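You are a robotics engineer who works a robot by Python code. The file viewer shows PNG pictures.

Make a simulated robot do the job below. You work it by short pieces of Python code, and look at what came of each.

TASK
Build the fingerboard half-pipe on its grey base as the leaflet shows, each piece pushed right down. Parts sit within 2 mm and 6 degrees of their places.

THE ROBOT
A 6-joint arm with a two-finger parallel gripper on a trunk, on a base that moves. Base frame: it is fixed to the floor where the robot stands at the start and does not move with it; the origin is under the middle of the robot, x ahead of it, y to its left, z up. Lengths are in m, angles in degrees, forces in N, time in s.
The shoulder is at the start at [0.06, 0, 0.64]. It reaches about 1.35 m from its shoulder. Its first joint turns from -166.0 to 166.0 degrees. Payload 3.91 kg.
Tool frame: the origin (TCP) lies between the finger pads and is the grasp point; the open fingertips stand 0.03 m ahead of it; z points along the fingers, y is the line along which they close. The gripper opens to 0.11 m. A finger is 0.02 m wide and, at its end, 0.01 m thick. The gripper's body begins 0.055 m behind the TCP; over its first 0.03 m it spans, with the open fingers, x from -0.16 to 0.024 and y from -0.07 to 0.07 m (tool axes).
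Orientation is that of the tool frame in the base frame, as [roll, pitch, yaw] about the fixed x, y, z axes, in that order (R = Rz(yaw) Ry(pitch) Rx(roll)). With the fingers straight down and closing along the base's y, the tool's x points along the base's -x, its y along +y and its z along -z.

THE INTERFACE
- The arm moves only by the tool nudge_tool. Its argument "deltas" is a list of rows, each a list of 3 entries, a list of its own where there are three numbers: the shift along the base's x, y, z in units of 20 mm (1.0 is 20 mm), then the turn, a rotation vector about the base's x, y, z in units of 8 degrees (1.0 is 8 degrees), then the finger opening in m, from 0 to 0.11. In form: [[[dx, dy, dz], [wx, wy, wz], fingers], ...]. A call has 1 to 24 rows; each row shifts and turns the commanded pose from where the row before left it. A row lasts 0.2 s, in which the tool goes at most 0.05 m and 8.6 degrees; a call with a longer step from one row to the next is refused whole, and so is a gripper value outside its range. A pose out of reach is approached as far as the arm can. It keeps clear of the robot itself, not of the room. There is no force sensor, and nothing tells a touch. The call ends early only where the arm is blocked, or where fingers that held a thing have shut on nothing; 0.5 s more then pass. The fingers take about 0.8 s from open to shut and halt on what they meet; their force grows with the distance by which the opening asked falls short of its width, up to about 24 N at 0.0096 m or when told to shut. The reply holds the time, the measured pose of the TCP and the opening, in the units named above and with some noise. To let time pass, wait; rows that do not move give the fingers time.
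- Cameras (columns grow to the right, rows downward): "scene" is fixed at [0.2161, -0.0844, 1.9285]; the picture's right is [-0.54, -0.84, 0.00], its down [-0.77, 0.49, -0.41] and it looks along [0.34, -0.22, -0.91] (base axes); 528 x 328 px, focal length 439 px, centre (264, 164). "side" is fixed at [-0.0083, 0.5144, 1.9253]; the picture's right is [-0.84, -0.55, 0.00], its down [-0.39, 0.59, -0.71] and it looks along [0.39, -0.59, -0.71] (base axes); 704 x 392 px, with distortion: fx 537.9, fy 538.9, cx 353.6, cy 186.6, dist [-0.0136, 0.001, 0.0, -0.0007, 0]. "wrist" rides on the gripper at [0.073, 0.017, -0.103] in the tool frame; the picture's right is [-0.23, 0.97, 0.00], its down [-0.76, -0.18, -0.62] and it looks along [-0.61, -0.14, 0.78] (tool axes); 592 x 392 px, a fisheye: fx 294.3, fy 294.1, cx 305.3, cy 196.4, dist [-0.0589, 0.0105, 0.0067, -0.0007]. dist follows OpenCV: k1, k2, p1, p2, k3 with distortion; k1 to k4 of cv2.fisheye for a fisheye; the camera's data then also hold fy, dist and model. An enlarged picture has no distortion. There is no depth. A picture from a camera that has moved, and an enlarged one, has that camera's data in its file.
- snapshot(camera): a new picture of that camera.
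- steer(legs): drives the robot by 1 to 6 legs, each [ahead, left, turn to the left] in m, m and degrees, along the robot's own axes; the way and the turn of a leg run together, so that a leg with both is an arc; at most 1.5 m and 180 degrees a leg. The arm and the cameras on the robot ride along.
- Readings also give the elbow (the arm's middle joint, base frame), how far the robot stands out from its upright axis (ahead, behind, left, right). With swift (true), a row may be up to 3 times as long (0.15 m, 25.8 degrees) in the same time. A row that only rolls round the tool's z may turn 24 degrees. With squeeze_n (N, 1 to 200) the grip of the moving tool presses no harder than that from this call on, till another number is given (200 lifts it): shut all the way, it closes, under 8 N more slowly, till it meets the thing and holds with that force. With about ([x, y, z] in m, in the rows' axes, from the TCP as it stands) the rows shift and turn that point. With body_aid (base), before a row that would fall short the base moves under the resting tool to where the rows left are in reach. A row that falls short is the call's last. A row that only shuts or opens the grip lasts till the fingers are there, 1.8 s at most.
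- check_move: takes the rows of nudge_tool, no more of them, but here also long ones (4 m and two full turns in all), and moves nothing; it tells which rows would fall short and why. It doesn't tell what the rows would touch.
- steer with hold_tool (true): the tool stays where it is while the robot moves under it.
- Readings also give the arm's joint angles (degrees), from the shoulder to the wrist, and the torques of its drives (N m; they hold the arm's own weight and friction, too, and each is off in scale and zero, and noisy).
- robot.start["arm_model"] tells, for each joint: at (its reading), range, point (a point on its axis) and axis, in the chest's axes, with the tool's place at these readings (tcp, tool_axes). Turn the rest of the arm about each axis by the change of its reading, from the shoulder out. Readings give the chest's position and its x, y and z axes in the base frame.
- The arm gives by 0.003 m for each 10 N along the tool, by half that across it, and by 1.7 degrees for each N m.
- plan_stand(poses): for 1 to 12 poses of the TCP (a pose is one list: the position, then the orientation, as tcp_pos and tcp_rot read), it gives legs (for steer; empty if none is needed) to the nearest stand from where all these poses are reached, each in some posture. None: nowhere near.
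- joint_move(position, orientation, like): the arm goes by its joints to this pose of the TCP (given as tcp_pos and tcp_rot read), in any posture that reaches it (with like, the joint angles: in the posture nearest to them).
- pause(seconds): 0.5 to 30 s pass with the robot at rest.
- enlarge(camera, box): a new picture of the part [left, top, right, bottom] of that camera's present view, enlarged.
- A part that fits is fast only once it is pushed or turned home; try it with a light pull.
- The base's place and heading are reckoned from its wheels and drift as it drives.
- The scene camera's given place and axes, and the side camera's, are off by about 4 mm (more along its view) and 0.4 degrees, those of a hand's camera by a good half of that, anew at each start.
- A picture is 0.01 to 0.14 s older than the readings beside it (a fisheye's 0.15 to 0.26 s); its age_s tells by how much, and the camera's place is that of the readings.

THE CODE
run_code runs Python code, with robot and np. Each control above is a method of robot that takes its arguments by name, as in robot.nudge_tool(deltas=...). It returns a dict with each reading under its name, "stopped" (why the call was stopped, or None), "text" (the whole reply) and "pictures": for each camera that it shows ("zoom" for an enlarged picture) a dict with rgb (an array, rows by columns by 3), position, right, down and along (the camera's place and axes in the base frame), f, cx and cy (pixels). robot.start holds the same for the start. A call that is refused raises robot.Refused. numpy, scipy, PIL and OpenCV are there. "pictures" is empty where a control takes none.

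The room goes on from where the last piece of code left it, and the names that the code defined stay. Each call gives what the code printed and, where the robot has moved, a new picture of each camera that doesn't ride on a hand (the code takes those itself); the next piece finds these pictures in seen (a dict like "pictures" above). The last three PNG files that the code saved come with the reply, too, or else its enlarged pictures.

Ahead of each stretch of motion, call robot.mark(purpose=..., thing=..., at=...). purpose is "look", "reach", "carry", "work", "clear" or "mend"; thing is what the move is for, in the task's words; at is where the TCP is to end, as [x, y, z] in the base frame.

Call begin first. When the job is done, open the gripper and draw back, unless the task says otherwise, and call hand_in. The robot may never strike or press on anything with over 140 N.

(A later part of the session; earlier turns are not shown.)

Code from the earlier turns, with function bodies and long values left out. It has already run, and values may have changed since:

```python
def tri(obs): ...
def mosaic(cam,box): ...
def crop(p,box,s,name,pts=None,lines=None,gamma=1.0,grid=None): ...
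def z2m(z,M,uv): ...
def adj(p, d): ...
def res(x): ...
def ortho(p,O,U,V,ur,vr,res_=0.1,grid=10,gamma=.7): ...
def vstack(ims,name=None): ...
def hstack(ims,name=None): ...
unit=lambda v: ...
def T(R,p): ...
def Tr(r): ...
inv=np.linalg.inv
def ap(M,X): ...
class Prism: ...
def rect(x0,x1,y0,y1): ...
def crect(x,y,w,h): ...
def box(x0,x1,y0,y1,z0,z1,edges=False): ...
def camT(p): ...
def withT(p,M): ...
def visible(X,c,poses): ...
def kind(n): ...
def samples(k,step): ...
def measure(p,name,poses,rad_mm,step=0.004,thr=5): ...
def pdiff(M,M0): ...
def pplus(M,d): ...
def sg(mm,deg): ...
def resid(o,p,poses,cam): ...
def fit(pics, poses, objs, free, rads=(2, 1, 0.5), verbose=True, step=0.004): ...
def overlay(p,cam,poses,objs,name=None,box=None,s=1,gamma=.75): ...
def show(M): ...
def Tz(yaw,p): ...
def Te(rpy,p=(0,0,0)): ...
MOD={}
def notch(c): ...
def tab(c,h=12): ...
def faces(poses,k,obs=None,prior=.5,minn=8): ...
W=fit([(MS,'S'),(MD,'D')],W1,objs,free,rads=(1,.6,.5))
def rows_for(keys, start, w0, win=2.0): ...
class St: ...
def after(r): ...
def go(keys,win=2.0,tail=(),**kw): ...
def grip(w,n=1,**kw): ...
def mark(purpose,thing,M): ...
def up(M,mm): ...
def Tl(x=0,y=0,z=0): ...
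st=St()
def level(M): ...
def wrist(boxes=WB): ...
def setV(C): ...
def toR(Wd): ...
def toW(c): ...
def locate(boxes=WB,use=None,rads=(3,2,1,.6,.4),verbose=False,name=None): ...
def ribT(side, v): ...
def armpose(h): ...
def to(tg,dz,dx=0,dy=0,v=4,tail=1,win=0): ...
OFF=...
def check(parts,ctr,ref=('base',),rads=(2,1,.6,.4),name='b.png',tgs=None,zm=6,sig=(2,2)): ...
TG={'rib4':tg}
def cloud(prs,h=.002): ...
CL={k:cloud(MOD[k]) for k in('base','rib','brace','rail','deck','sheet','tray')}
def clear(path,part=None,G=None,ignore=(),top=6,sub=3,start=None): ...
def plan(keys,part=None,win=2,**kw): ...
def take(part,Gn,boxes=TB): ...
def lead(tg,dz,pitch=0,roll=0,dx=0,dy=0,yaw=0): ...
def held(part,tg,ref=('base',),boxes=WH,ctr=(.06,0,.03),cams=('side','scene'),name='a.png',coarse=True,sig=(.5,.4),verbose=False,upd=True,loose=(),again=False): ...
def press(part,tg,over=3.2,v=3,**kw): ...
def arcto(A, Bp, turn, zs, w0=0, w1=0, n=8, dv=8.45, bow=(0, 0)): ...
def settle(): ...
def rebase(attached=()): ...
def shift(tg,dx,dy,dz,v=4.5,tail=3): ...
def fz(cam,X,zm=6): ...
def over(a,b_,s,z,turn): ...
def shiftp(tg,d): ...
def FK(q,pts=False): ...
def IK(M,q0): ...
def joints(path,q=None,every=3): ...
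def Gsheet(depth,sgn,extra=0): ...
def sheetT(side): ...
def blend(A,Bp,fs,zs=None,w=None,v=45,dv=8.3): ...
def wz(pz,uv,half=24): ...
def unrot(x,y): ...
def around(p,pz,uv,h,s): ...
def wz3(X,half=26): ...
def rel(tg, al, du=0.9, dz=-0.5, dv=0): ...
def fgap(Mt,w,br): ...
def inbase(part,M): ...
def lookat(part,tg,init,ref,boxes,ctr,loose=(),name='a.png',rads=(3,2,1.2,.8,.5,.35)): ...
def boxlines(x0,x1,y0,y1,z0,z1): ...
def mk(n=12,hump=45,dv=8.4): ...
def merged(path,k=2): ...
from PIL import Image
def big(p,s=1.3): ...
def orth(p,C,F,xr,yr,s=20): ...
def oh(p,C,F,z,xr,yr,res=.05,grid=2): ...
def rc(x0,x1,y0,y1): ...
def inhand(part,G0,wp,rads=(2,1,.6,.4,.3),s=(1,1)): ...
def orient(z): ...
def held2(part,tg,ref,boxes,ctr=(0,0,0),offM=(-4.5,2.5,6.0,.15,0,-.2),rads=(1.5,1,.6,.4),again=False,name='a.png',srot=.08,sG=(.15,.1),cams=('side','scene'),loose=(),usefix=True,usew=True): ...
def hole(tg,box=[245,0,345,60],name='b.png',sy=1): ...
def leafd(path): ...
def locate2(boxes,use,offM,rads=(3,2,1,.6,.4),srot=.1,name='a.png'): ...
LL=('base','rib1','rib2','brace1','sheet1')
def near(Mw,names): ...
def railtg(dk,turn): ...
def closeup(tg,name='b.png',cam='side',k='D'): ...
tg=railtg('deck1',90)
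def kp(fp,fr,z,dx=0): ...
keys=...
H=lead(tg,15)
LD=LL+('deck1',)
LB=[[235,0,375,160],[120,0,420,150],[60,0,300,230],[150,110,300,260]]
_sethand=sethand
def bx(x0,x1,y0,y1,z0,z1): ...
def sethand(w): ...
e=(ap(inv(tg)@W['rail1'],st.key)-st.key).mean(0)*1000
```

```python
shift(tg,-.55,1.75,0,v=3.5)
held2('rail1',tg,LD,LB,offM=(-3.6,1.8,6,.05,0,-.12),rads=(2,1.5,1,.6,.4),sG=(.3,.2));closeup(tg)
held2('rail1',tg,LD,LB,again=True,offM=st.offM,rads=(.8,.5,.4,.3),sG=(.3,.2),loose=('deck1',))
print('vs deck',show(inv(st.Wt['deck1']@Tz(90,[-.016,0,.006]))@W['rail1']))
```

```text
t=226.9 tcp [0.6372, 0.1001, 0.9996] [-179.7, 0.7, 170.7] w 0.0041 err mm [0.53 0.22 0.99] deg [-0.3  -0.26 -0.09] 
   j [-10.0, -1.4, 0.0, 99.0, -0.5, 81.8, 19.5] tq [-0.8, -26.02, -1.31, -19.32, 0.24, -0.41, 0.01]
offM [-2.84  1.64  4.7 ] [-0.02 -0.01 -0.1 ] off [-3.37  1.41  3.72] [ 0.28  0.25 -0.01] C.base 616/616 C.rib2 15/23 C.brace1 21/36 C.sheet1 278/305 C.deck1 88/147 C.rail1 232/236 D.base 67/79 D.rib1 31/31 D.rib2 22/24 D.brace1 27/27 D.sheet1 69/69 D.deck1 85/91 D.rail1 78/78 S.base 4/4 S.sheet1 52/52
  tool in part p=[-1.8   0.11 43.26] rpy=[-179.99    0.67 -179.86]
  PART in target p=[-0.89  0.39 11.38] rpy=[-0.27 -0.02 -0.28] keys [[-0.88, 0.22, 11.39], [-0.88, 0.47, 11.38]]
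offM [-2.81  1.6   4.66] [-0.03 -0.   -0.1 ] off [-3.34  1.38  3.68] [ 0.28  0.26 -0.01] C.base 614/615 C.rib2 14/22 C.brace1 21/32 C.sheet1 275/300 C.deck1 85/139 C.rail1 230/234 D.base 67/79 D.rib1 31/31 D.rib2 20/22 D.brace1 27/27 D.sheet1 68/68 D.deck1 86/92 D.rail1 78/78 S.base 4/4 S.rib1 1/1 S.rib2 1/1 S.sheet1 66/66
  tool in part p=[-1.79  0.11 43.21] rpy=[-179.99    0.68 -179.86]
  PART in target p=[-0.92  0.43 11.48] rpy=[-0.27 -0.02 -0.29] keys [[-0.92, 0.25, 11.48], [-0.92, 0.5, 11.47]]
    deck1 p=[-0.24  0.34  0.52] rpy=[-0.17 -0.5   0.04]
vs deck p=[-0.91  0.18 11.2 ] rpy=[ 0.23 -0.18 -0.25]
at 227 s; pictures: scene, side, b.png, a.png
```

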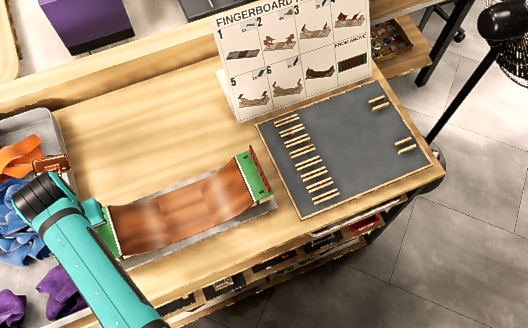

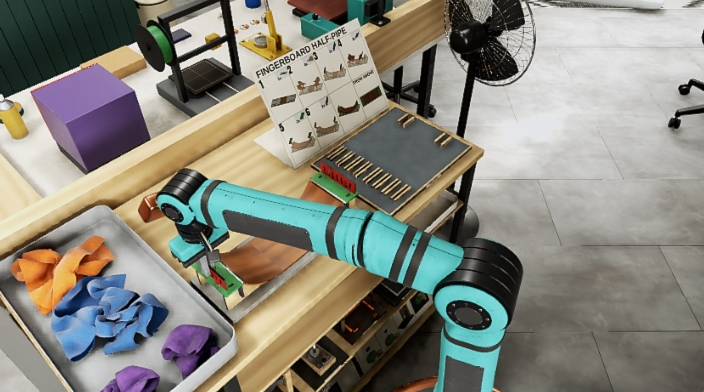

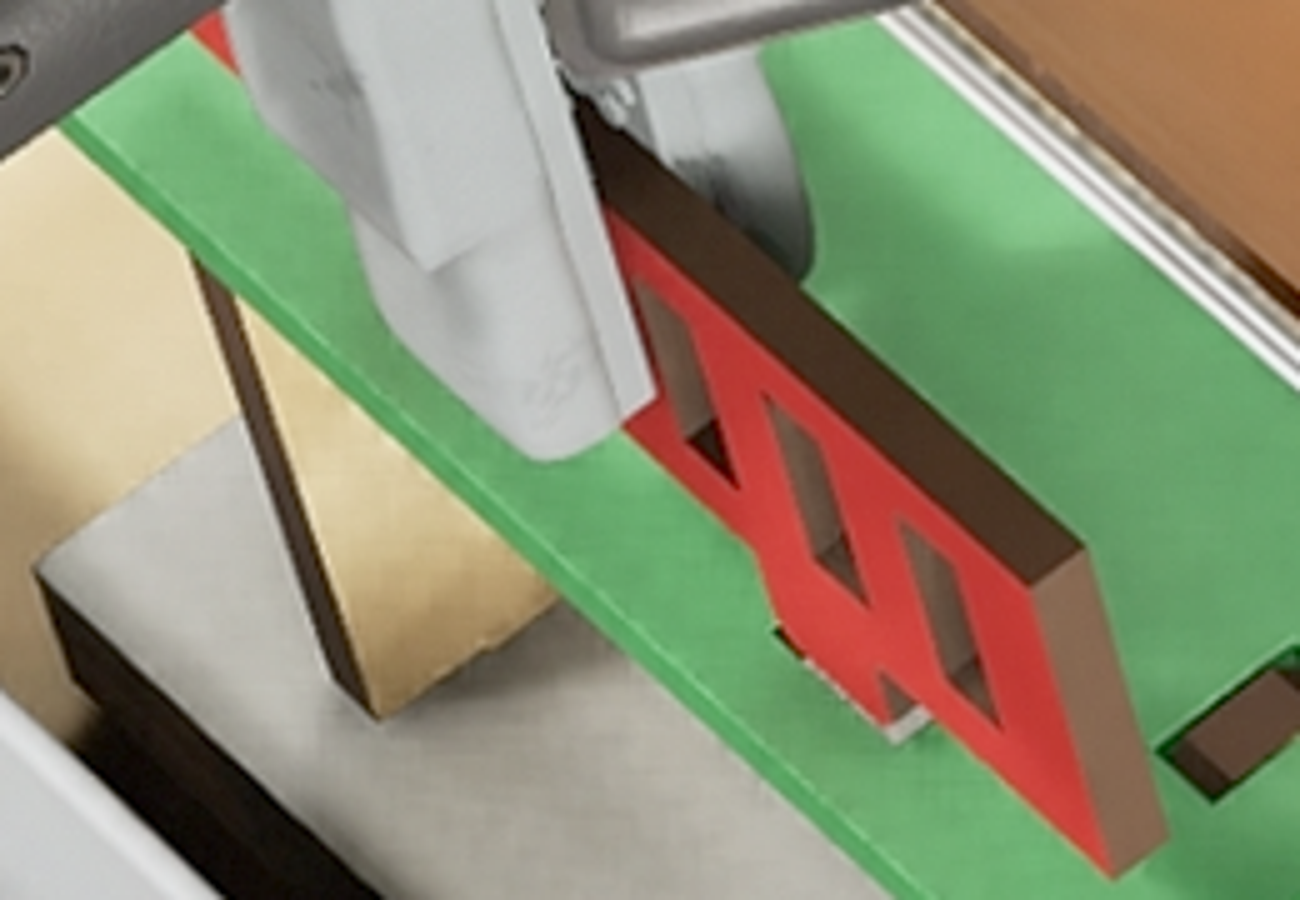

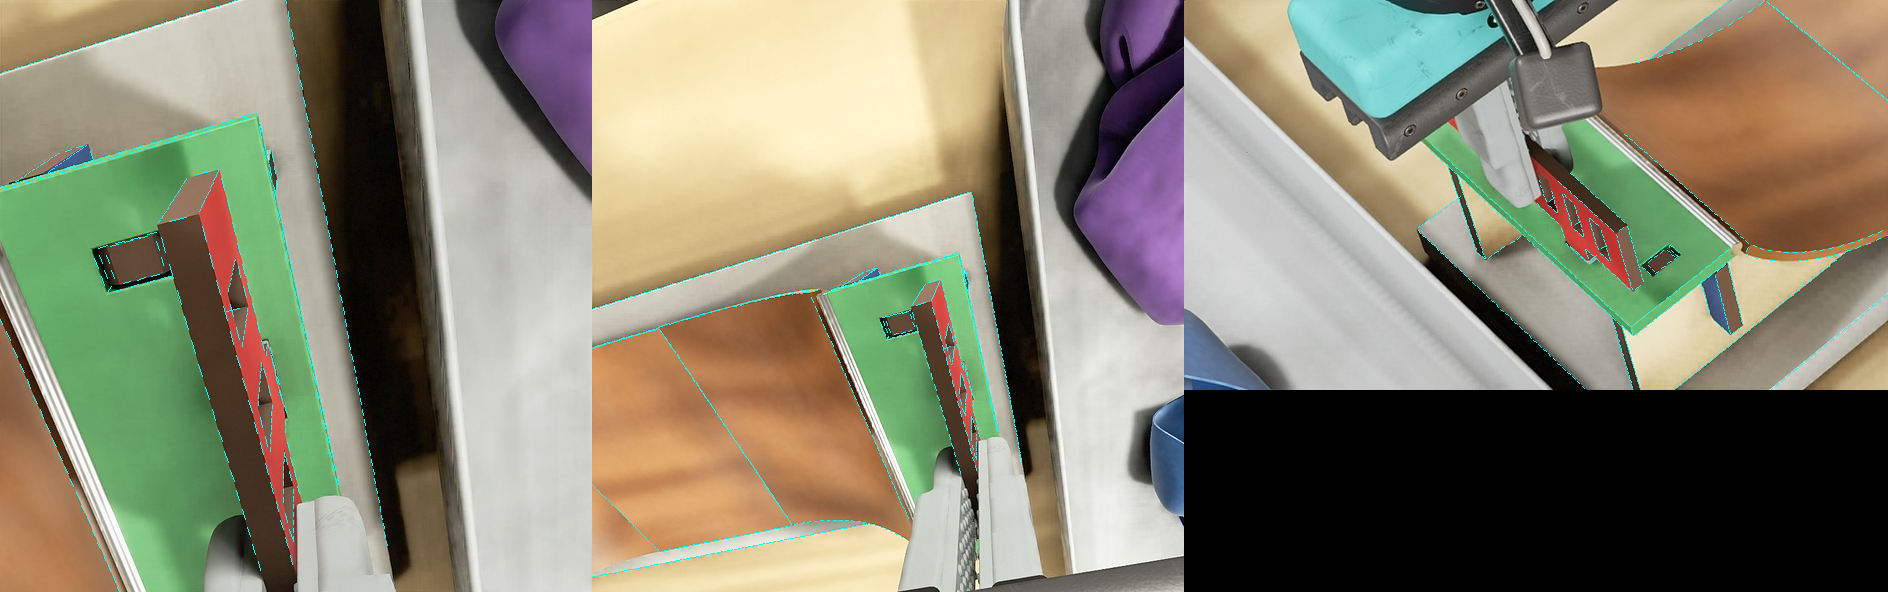

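```python
go([(shiftp(tg,[.5,-.2,-1.2]),0,1.4),(shiftp(tg,[.5,-.2,-3.8]),0,2.6)],win=0,tail=[0]*3)
held2('rail1',tg,LD,LB,offM=(-3.3,1.7,5.7,.05,0,-.12),rads=(1.5,1,.6,.4),sG=(.3,.2));closeup(tg)
```

```text
t=228.0 tcp [0.6378, 0.1005, 0.9968] [-179.7, 0.7, 170.7] w 0.0041 err mm [0.67 0.9  1.99] deg [-0.3  -0.26 -0.09] 
   j [-10.1, -1.3, 0.0, 99.2, -0.5, 81.4, 19.6] tq [-1.09, -26.94, -1.44, -19.14, 0.17, -0.2, 0.09]
offM [-3.12  1.8   5.73] [-0.03  0.03 -0.1 ] off [-3.79  0.91  3.75] [ 0.28  0.29 -0.02] C.base 600/602 C.rib2 17/26 C.brace1 26/34 C.sheet1 272/300 C.deck1 55/116 C.rail1 225/230 D.base 66/78 D.rib1 31/31 D.rib2 24/26 D.brace1 27/27 D.sheet1 65/65 D.deck1 43/85 D.rail1 77/77 S.base 5/5 S.sheet1 50/54
  tool in part p=[-1.81  0.12 43.41] rpy=[-179.97    0.65 -179.87]
  PART in target p=[0.   0.77 7.41] rpy=[-0.24 -0.07 -0.26] keys [[0.02, 0.61, 7.44], [0.02, 0.84, 7.38]]
at 228 s; pictures: scene, side, a.png, b.png
```

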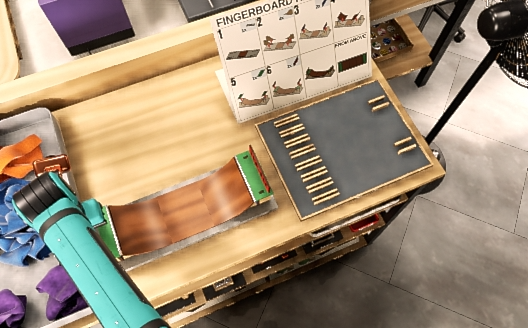

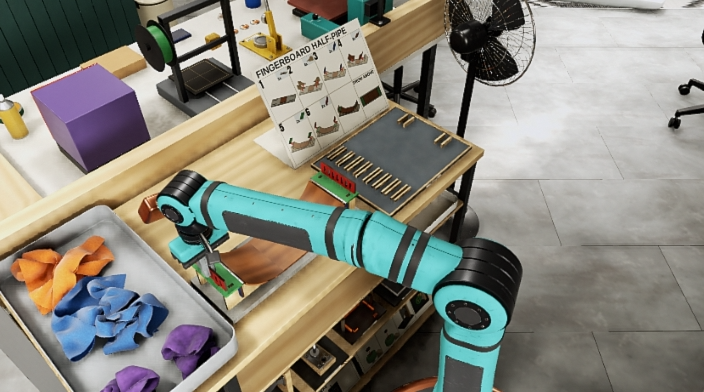

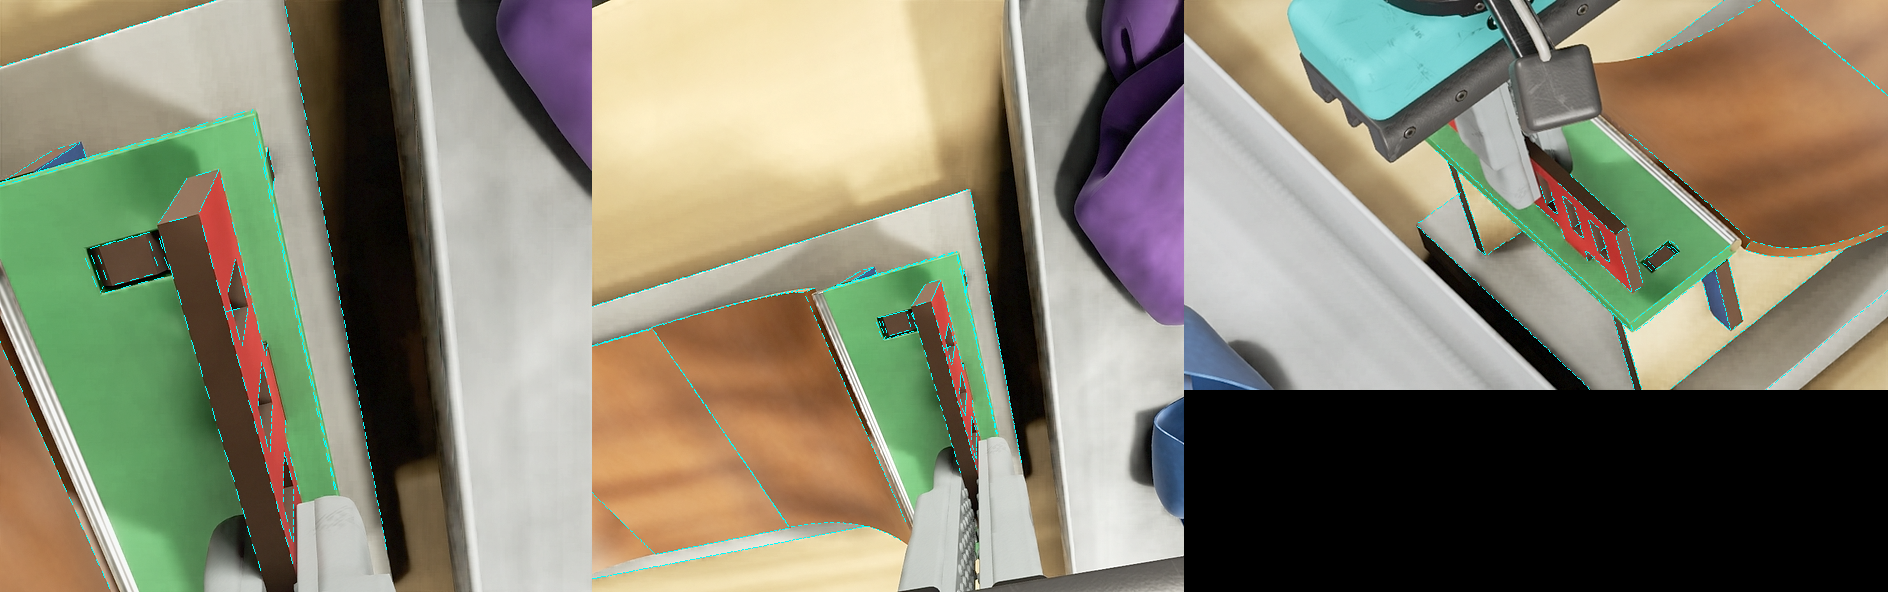

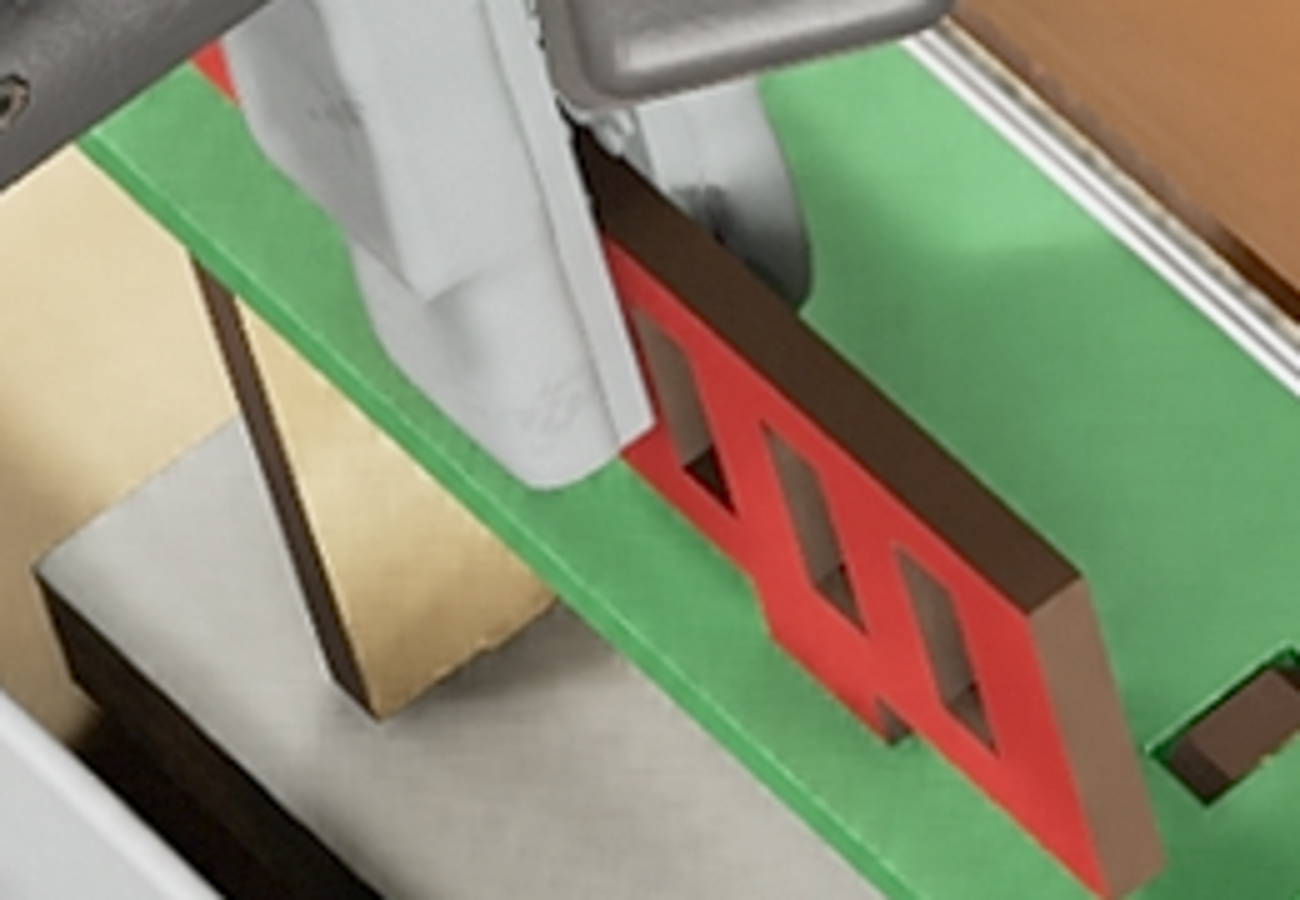

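```python
st.G=inv(W['rail1'])@st.V;OFF['Lrail']=st.off.copy()
mark('work','red rail',lead(tg,0))
go([(shiftp(tg,[-.1,-.65,-3]),0,3.1),(shiftp(tg,[-.5,-.7,-10.4]),0,3)],win=0,tail=[0]*3)
held2('rail1',tg,LD,LB,offM=(-3.3,1.7,5.7,.05,0,-.12),rads=(1.5,1,.6,.4),sG=(.3,.2));closeup(tg)
```

```text
t=229.5 tcp [0.6376, 0.1, 0.9896] [-179.9, 0.6, 170.7] w 0.0041 err mm [1.07 1.01 5.19] deg [-0.09 -0.2  -0.09] 
   j [-9.8, -1.2, 0.0, 99.9, -0.3, 80.7, 19.3] tq [0.1, -19.96, -1.23, -13.56, -0.3, -0.33, 0.07]
offM [-3.48  2.52  5.58] [ 0.02 -0.07 -0.12] off [-4.55  1.51  0.39] [ 0.11  0.13 -0.03] C.base 576/577 C.rib2 18/24 C.brace1 20/40 C.sheet1 267/291 C.deck1 88/147 C.rail1 220/227 D.base 65/79 D.rib1 31/31 D.rib2 29/30 D.brace1 27/27 D.sheet1 62/62 D.deck1 68/82 D.rail1 73/73 S.base 4/4 S.sheet1 53/53
  tool in part p=[-1.84  0.13 43.46] rpy=[-179.93    0.72 -179.85]
  PART in target p=[ 0.18 -0.29  0.3 ] rpy=[-0.06  0.19 -0.27] keys [[0.15, -0.41, 0.22], [0.15, -0.18, 0.39]]
at 230 s; pictures: scene, side, a.png, b.png
```

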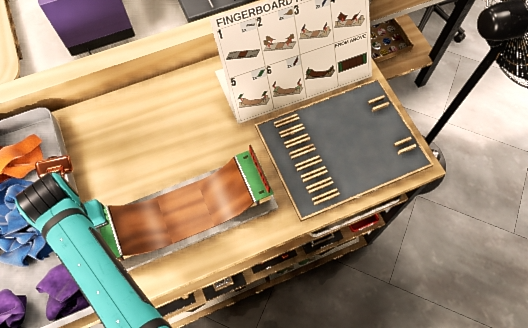

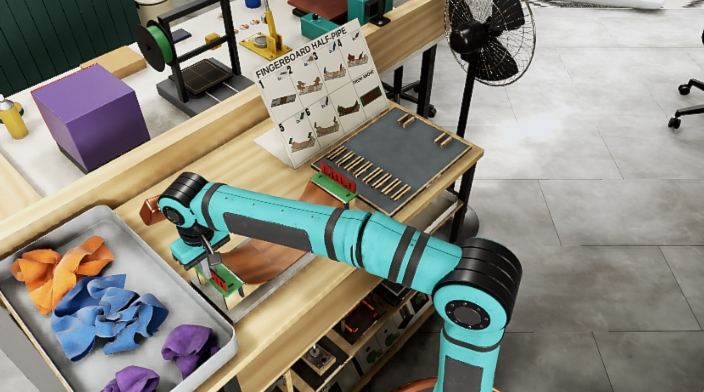

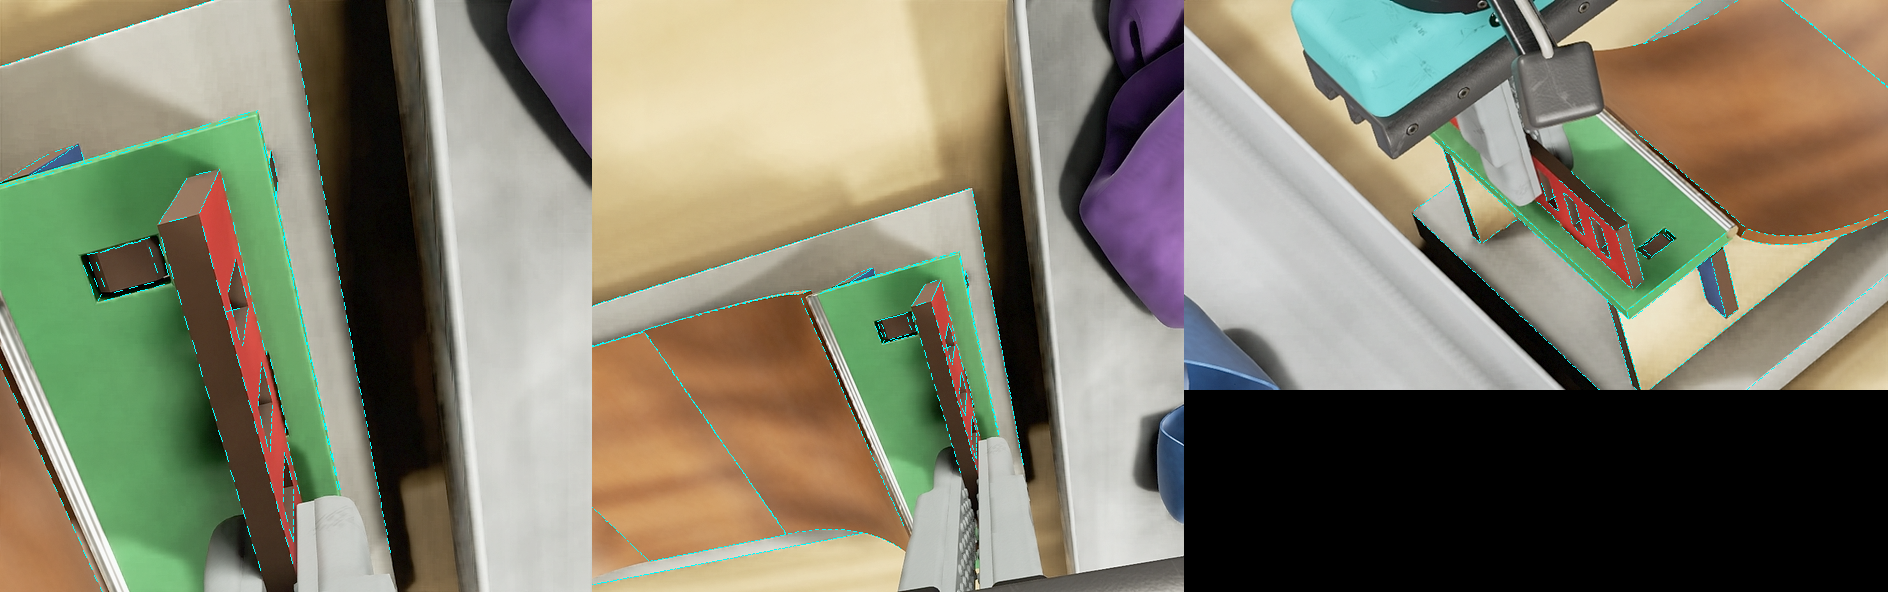

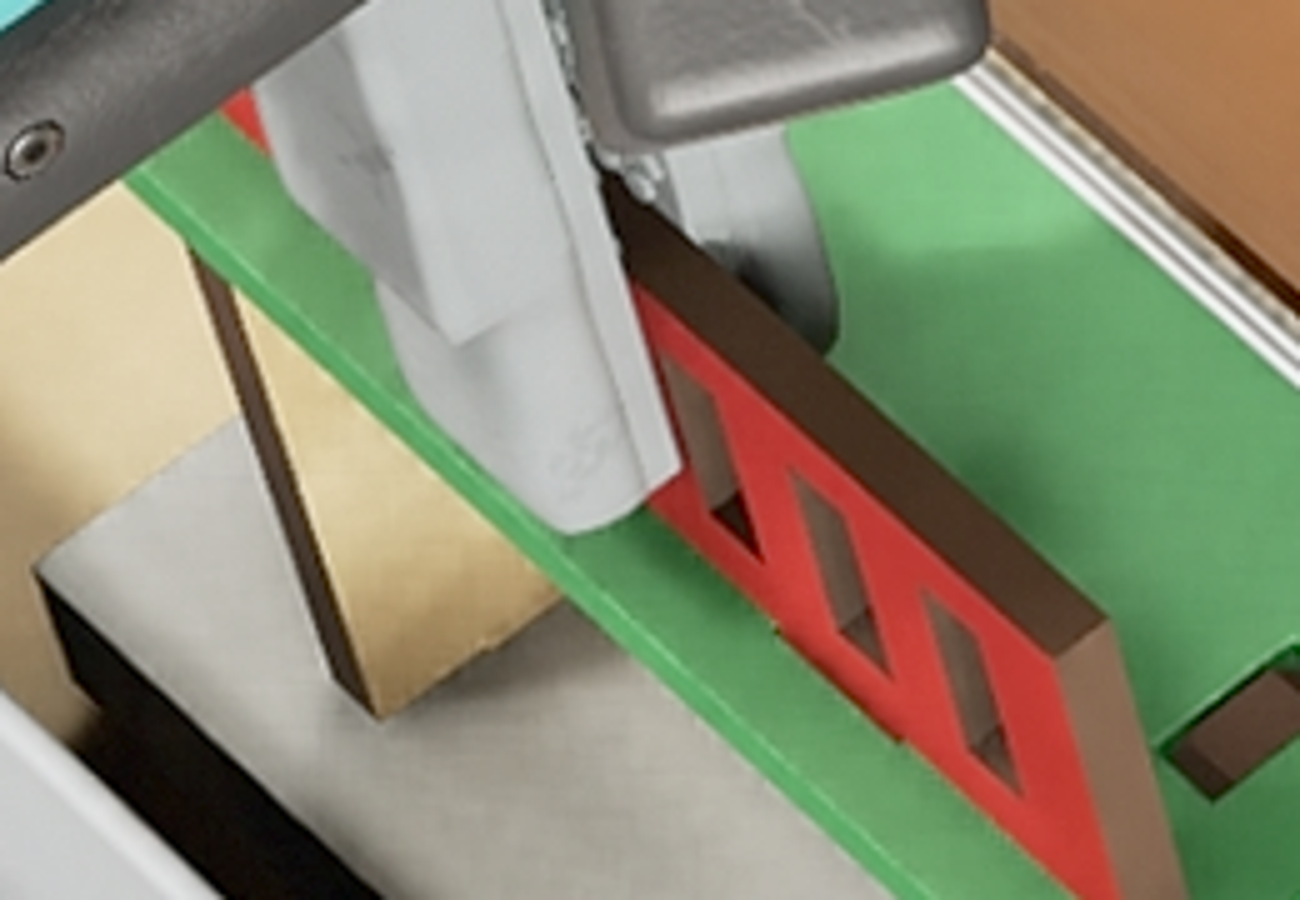

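```python
st.off=OFF['Lrail'].copy()
END=pplus(st.cmd,np.r_[-.02,.0,.17,0,0,0])
mark('clear','red rail',END)
grip(.03)
print(robot.start['tcp_pos'],robot.start['tcp_rot'])
W['rail2']=TG['rail2'].copy();W['deck2']=TG['deck2']@Tl(0,.3,0)
for k in('rib3','rib4','brace2'):W[k]=TG[k].copy()
check(['rail2','deck2','sheet2','brace2','rib3','rib4'],[ap(TG['deck2'],[.0,0,.0]),ap(TG['deck2'],[.07,0,-.04])],sig=(.7,.5),rads=(1,.7,.5,.4,.3))
```

```text
t=230.2 tcp [0.6369, 0.0999, 0.986] [-180.0, 0.6, 170.6] w 0.0299 err mm [0.37 0.91 1.59] deg [ 0.01 -0.21 -0.18] 
   j [-9.9, -1.3, 0.0, 100.4, -0.3, 80.3, 19.3] tq [-1.45, -27.05, -1.29, -19.27, -0.03, -0.44, 0.13]
[0.2299, -0.5482, 1.122] [-179.9, -0.1, 179.9]
  rail2 D n=216 in=216 med=0.04mm | S n=170 in=161 med=0.10mm | D n=70 in=69 med=0.06mm | S n=94 in=93 med=0.12mm
  deck2 D n=56 in=56 med=0.06mm | S n=84 in=83 med=0.08mm | D n=36 in=36 med=0.09mm | S n=43 in=43 med=0.11mm
  sheet2 D n=50 in=50 med=0.03mm | S n=49 in=49 med=0.05mm | D n=45 in=45 med=0.04mm | S n=96 in=92 med=0.06mm
  brace2 D n=9 in=9 med=0.06mm | D n=9 in=9 med=0.02mm | S n=21 in=21 med=0.07mm
  rib3 D n=4 in=4 med=0.06mm | S n=6 in=5 med=0.07mm
  rib4 D n=16 in=15 med=0.13mm | S n=14 in=13 med=0.03mm | D n=16 in=15 med=0.05mm | S n=8 in=6 med=0.05mm
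  base D n=6 in=6 med=0.02mm | S n=11 in=11 med=0.20mm | D n=6 in=6 med=0.08mm | S n=54 in=49 med=0.12mm
rail2 in its place: p=[ 0.27 -0.25 -0.01] rpy=[ 0.21  0.01 -0.34]
deck2 in its place: p=[0.03 0.13 0.02] rpy=[ 0.03  0.02 -0.2 ]
sheet2 in its place: p=[-0.09 -0.38  0.2 ] rpy=[0.   0.69 0.1 ]
brace2 in its place: p=[ 0.44 -0.3  -0.27] rpy=[-0.19  0.04  0.01]
rib3 in its place: p=[ 0.06 -0.19  0.19] rpy=[ 0.1   0.01 -0.03]
rib4 in its place: p=[-0.14  0.37  0.45] rpy=[ 0.23  0.33 -0.68]
at 230 s; pictures: scene, side, b.png
```

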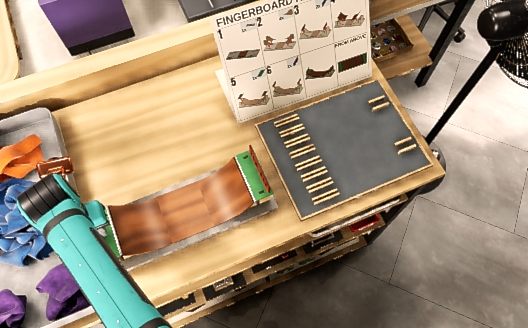

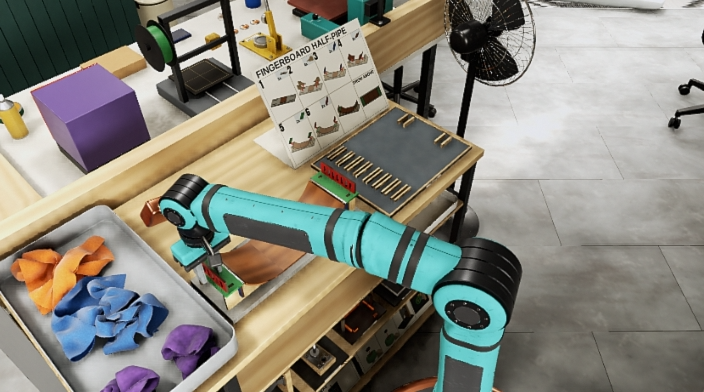

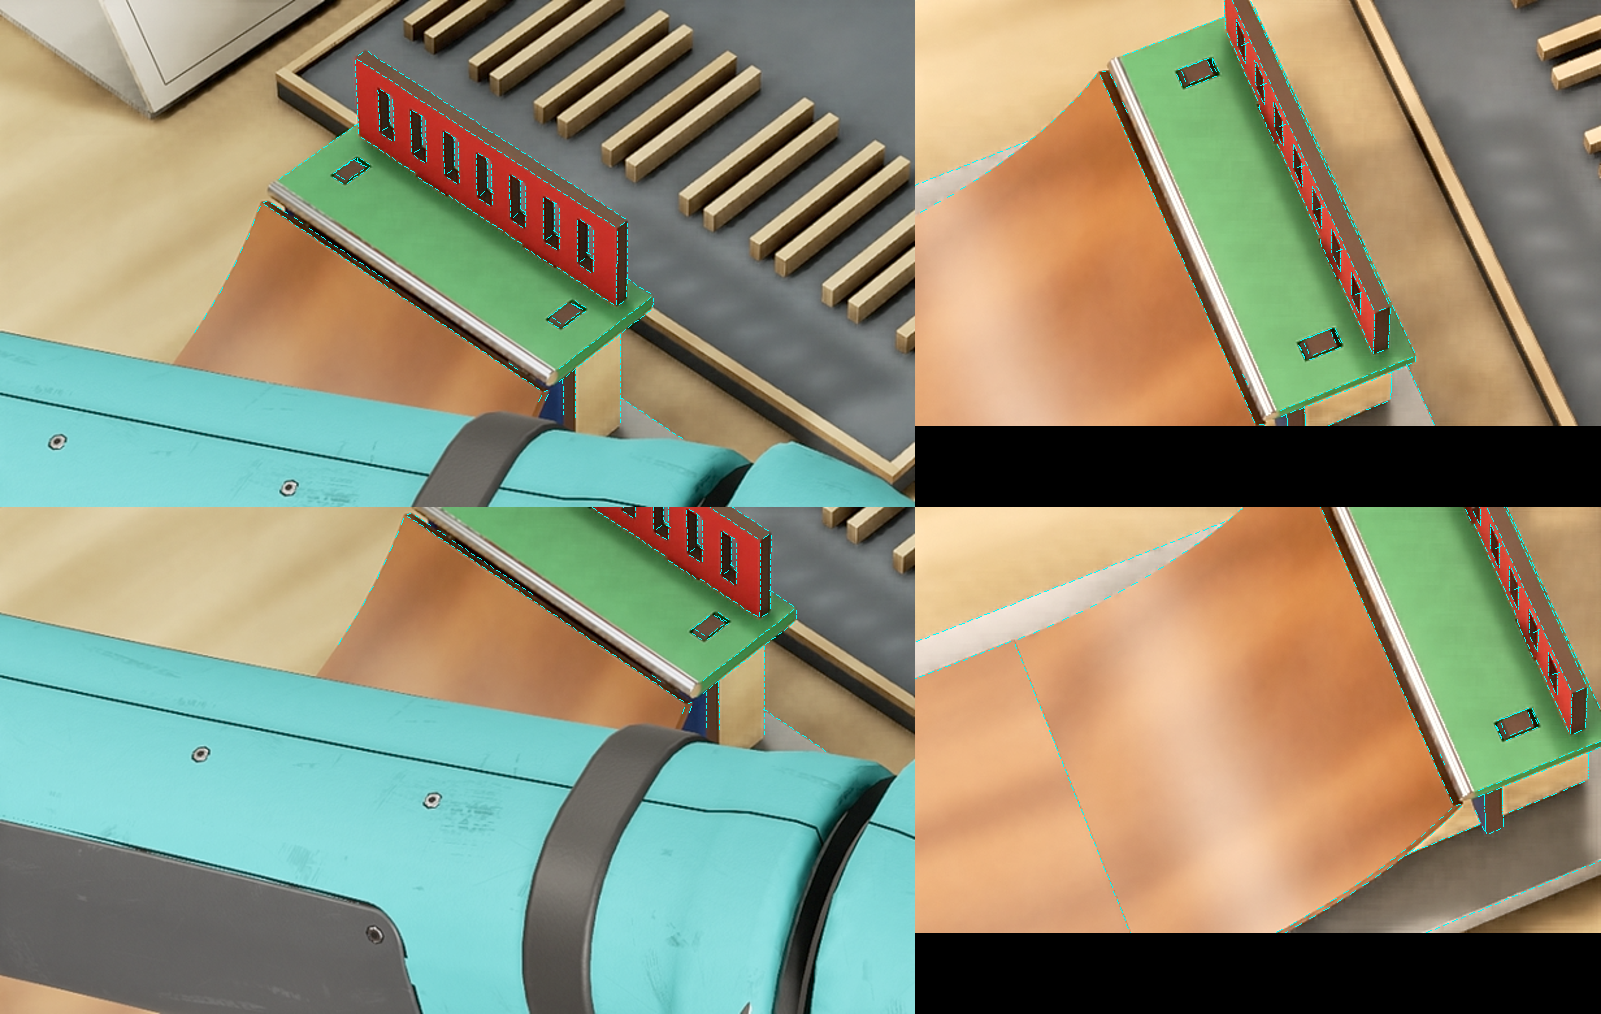

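```python
A=st.cmd.copy();END=A.copy();END[:3,3]=[.53,-.11,1.15];MID=A.copy();MID[:3,3]=A[:3,3]*.75+END[:3,3]*.25;MID[2,3]=1.085
keys=[(up(A,14),.03,10),(up(A,50),.04,18),(MID,.07,35),(END,.11,35)]
rows,path=rows_for(keys,st.cmd,st.w,2);clear(path);joints(path)
t=robot.check_move(deltas=merged(path))['text'];print(t);assert 'every row' in t
mark('clear','red rail',END);go(keys,tail=[.11]*2)
check(['rail1','deck1','sheet1','brace1','rib1','rib2'],[ap(TG['deck1'],[.0,0,.0]),ap(TG['deck1'],[.07,0,-.04])],sig=(.7,.5),rads=(1,.7,.5,.4,.3))
big(robot.snapshot(camera='wrist')['pictures']['wrist'],2.2).save('a.png')
```

```text
rows 13 clearances: fingers-deck1 11.1@0; fingers-rail1 11.9@0; fingers-brace1 18.0@0; fingers-sheet1 24.1@0
joints min [-10. -10.   0.  92.  -0.  81.  -4.] max [ 13.  -1.   0. 100.  -0.  98.  19.] end [ 13. -10.   0.  92.  -0.  98.  -4.] max step [3.6 1.4 0.  1.7 0.  2.3 3.6]
every row is in reach
t=233.9 tcp [0.5298, -0.1086, 1.1525] [179.7, 0.4, 170.6] w 0.108 err mm [-0.2  1.4  2.5] deg [ 0.34 -0.06 -0.18] 
   j [13.1, -9.9, 0.0, 91.3, 0.2, 98.1, -3.6] tq [-2.03, -16.68, -1.17, -17.92, 0.18, -0.39, 0.16]
  rail1 D n=196 in=196 med=0.06mm | S n=191 in=189 med=0.10mm | D n=196 in=196 med=0.04mm | S n=49 in=49 med=0.09mm
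  deck1 D n=110 in=97 med=0.10mm | S n=36 in=33 med=0.07mm | D n=108 in=100 med=0.13mm | S n=19 in=19 med=0.06mm
  sheet1 D n=105 in=105 med=0.04mm | S n=55 in=54 med=0.03mm | D n=125 in=125 med=0.05mm | S n=53 in=53 med=0.04mm
  brace1 D n=27 in=27 med=0.04mm | S n=16 in=16 med=0.04mm | D n=27 in=27 med=0.04mm
  rib1 D n=32 in=32 med=0.04mm | S n=3 in=3 med=0.06mm | D n=33 in=33 med=0.03mm | S n=3 in=3 med=0.03mm
  rib2 D n=22 in=22 med=0.04mm | S n=3 in=3 med=0.13mm | D n=6 in=6 med=0.03mm
  base D n=86 in=71 med=0.13mm | S n=5 in=5 med=0.09mm | D n=133 in=127 med=0.09mm | S n=5 in=4 med=0.27mm
rail1 in its place: p=[ 1.07 -0.4  -0.06] rpy=[ 0.1   0.04 -0.12]
deck1 in its place: p=[0.3  0.52 0.05] rpy=[-0.07 -1.11 -0.07]
sheet1 in its place: p=[-0.15  0.5  -0.26] rpy=[-0.01  0.36 -0.02]
brace1 in its place: p=[ 0.56  0.2  -0.47] rpy=[ 0.12  0.53 -0.01]
rib1 in its place: p=[-0.28  0.33  0.13] rpy=[ 0.19 -0.17 -0.47]
rib2 in its place: p=[-0.31 -0.25 -0.04] rpy=[-0.15 -0.17  0.02]
at 234 s; pictures: scene, side, b.png, a.png
```

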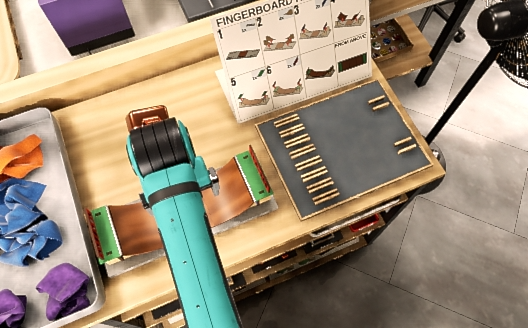

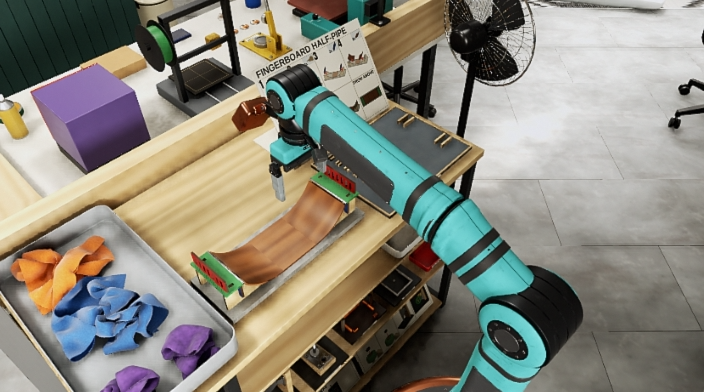

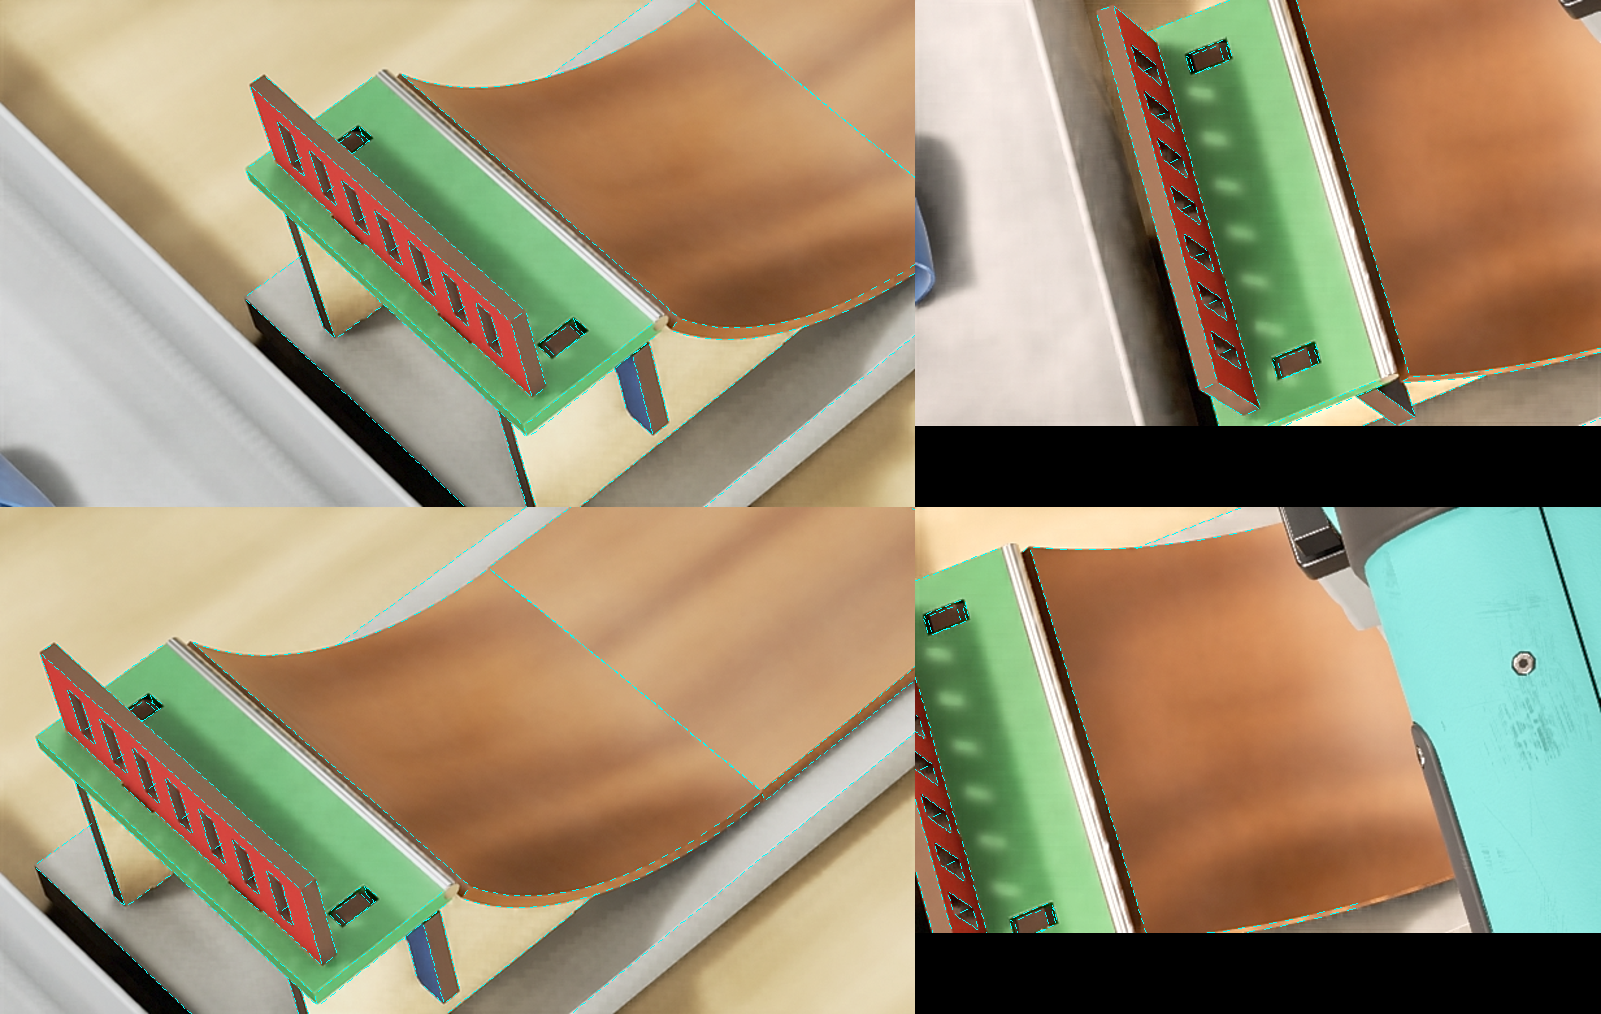

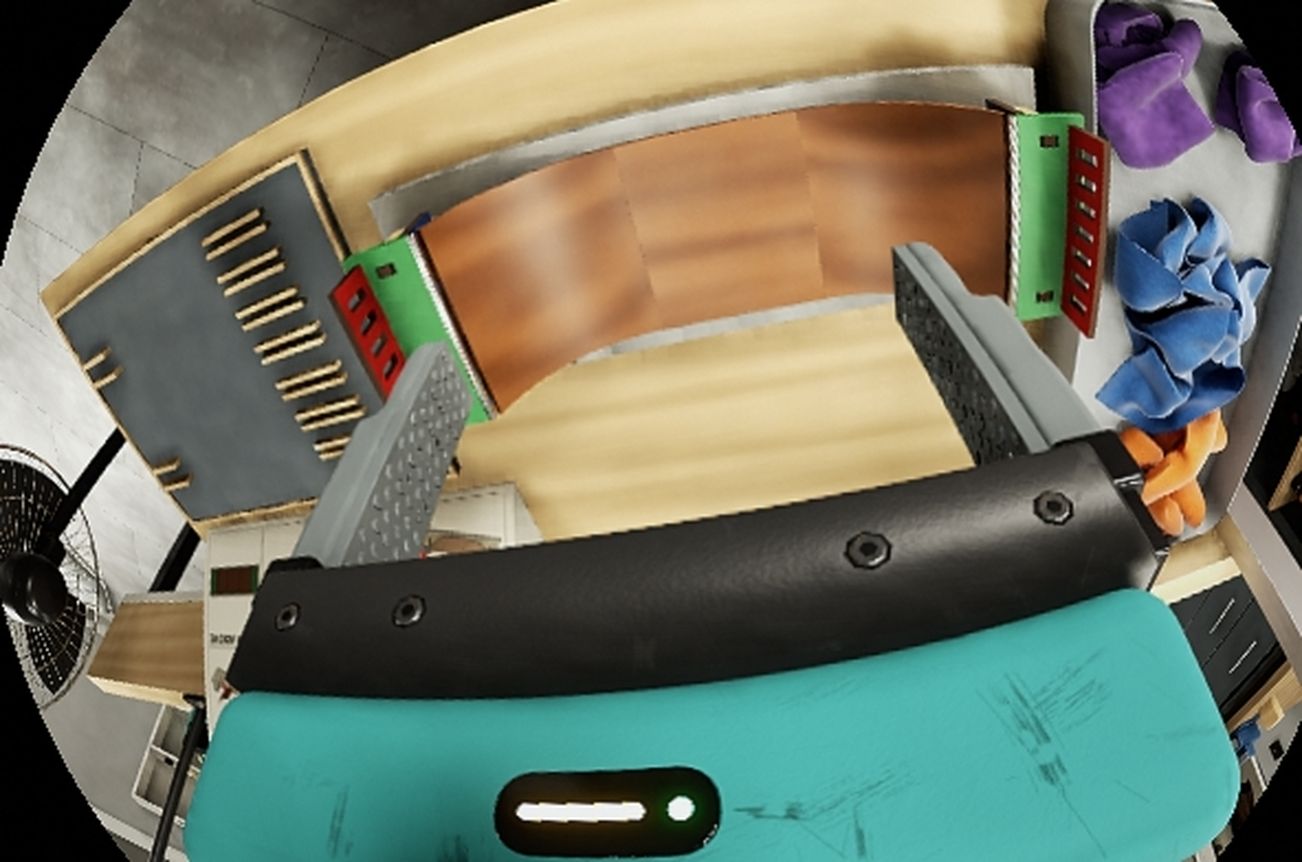

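```python
ALL=['rib1','rib2','rib3','rib4','brace1','brace2','sheet1','sheet2','deck1','deck2','rail1','rail2']
FB=[[140,70,300,200],[370,20,520,165],[260,30,400,170]]
locate2(FB,['base']+ALL,(-4,2.5,5.8,.05,0,-.2),rads=(3,2,1,.6),srot=.2,name=None)
pf=[(fz(c,ap(TG[d],[.02,0,-.01])),k) for d in('deck1','deck2') for c,k in(('side','D'),('scene','S'))]
Wt=dict(st.Wt,arm=armpose(st.V));fr={k:(W[k],sg(.6,.4)) for k in ALL};fr['C']=(Wt['C'],sg(1,.2));fr['base']=(W['base'],sg(.6,.1))
Wt=fit([(p,'C') for p in st.wp]+pf,Wt,['base']+ALL,fr,rads=(.8,.5,.4),verbose=False)
print('base',show(inv(W['base'])@Wt['base']))
for k in ALL:
    D_=inv(inv(W['base'])@TG[k])@inv(Wt['base'])@Wt[k];X=CL[kind(k)][::20]
    print(k,show(D_),'worst point %.2f mm'%(1000*np.linalg.norm(ap(D_,X)-X,axis=1).max()))
hstack([Image.fromarray(p['rgb']) for p in st.wp],'a.png')
big(fz('side',ap(W['base'],[0,0,.04]),2.3),2).save('b.png')
```

```text
hand p=[ 534.49 -111.97 1147.97] rpy=[179.83   0.33 170.77] offM [-4.69  3.37  4.53] [ 0.11 -0.09 -0.17] n 1161 in 1110 off [-4.49  1.97  2.03] [-0.22 -0.03  0.01]
base p=[-0.09 -0.12 -0.25] rpy=[ 0.03 -0.08  0.04]
rib1 p=[-0.3   0.47  0.11] rpy=[ 0.29 -0.24 -0.63] worst point 1.23 mm
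rib2 p=[-0.29 -0.04 -0.04] rpy=[-0.03 -0.41 -0.21] worst point 1.11 mm
rib3 p=[0.1  0.05 0.56] rpy=[ 0.09  0.11 -0.07] worst point 0.60 mm
rib4 p=[-0.22  0.41  0.52] rpy=[ 0.2   0.54 -0.78] worst point 1.63 mm
brace1 p=[ 0.4   0.44 -0.23] rpy=[-0.09  0.25 -0.05] worst point 0.76 mm
brace2 p=[ 0.23 -0.26  0.06] rpy=[-0.02  0.08 -0.04] worst point 0.38 mm
sheet1 p=[ 0.03  0.63 -0.11] rpy=[-0.03  0.49 -0.05] worst point 0.89 mm
sheet2 p=[ 0.03 -0.46  0.18] rpy=[0.05 0.28 0.05] worst point 0.74 mm
deck1 p=[0.1  0.55 0.13] rpy=[-0.   -1.05 -0.1 ] worst point 0.80 mm
deck2 p=[0.16 0.27 0.26] rpy=[-0.04  0.32 -0.24] worst point 0.69 mm
rail1 p=[ 1.   -0.22  0.01] rpy=[-0.01  0.03 -0.18] worst point 1.09 mm
rail2 p=[ 0.01 -0.07  0.43] rpy=[ 0.11 -0.04 -0.37] worst point 0.71 mm
at 234 s; pictures: a.png, b.png
```

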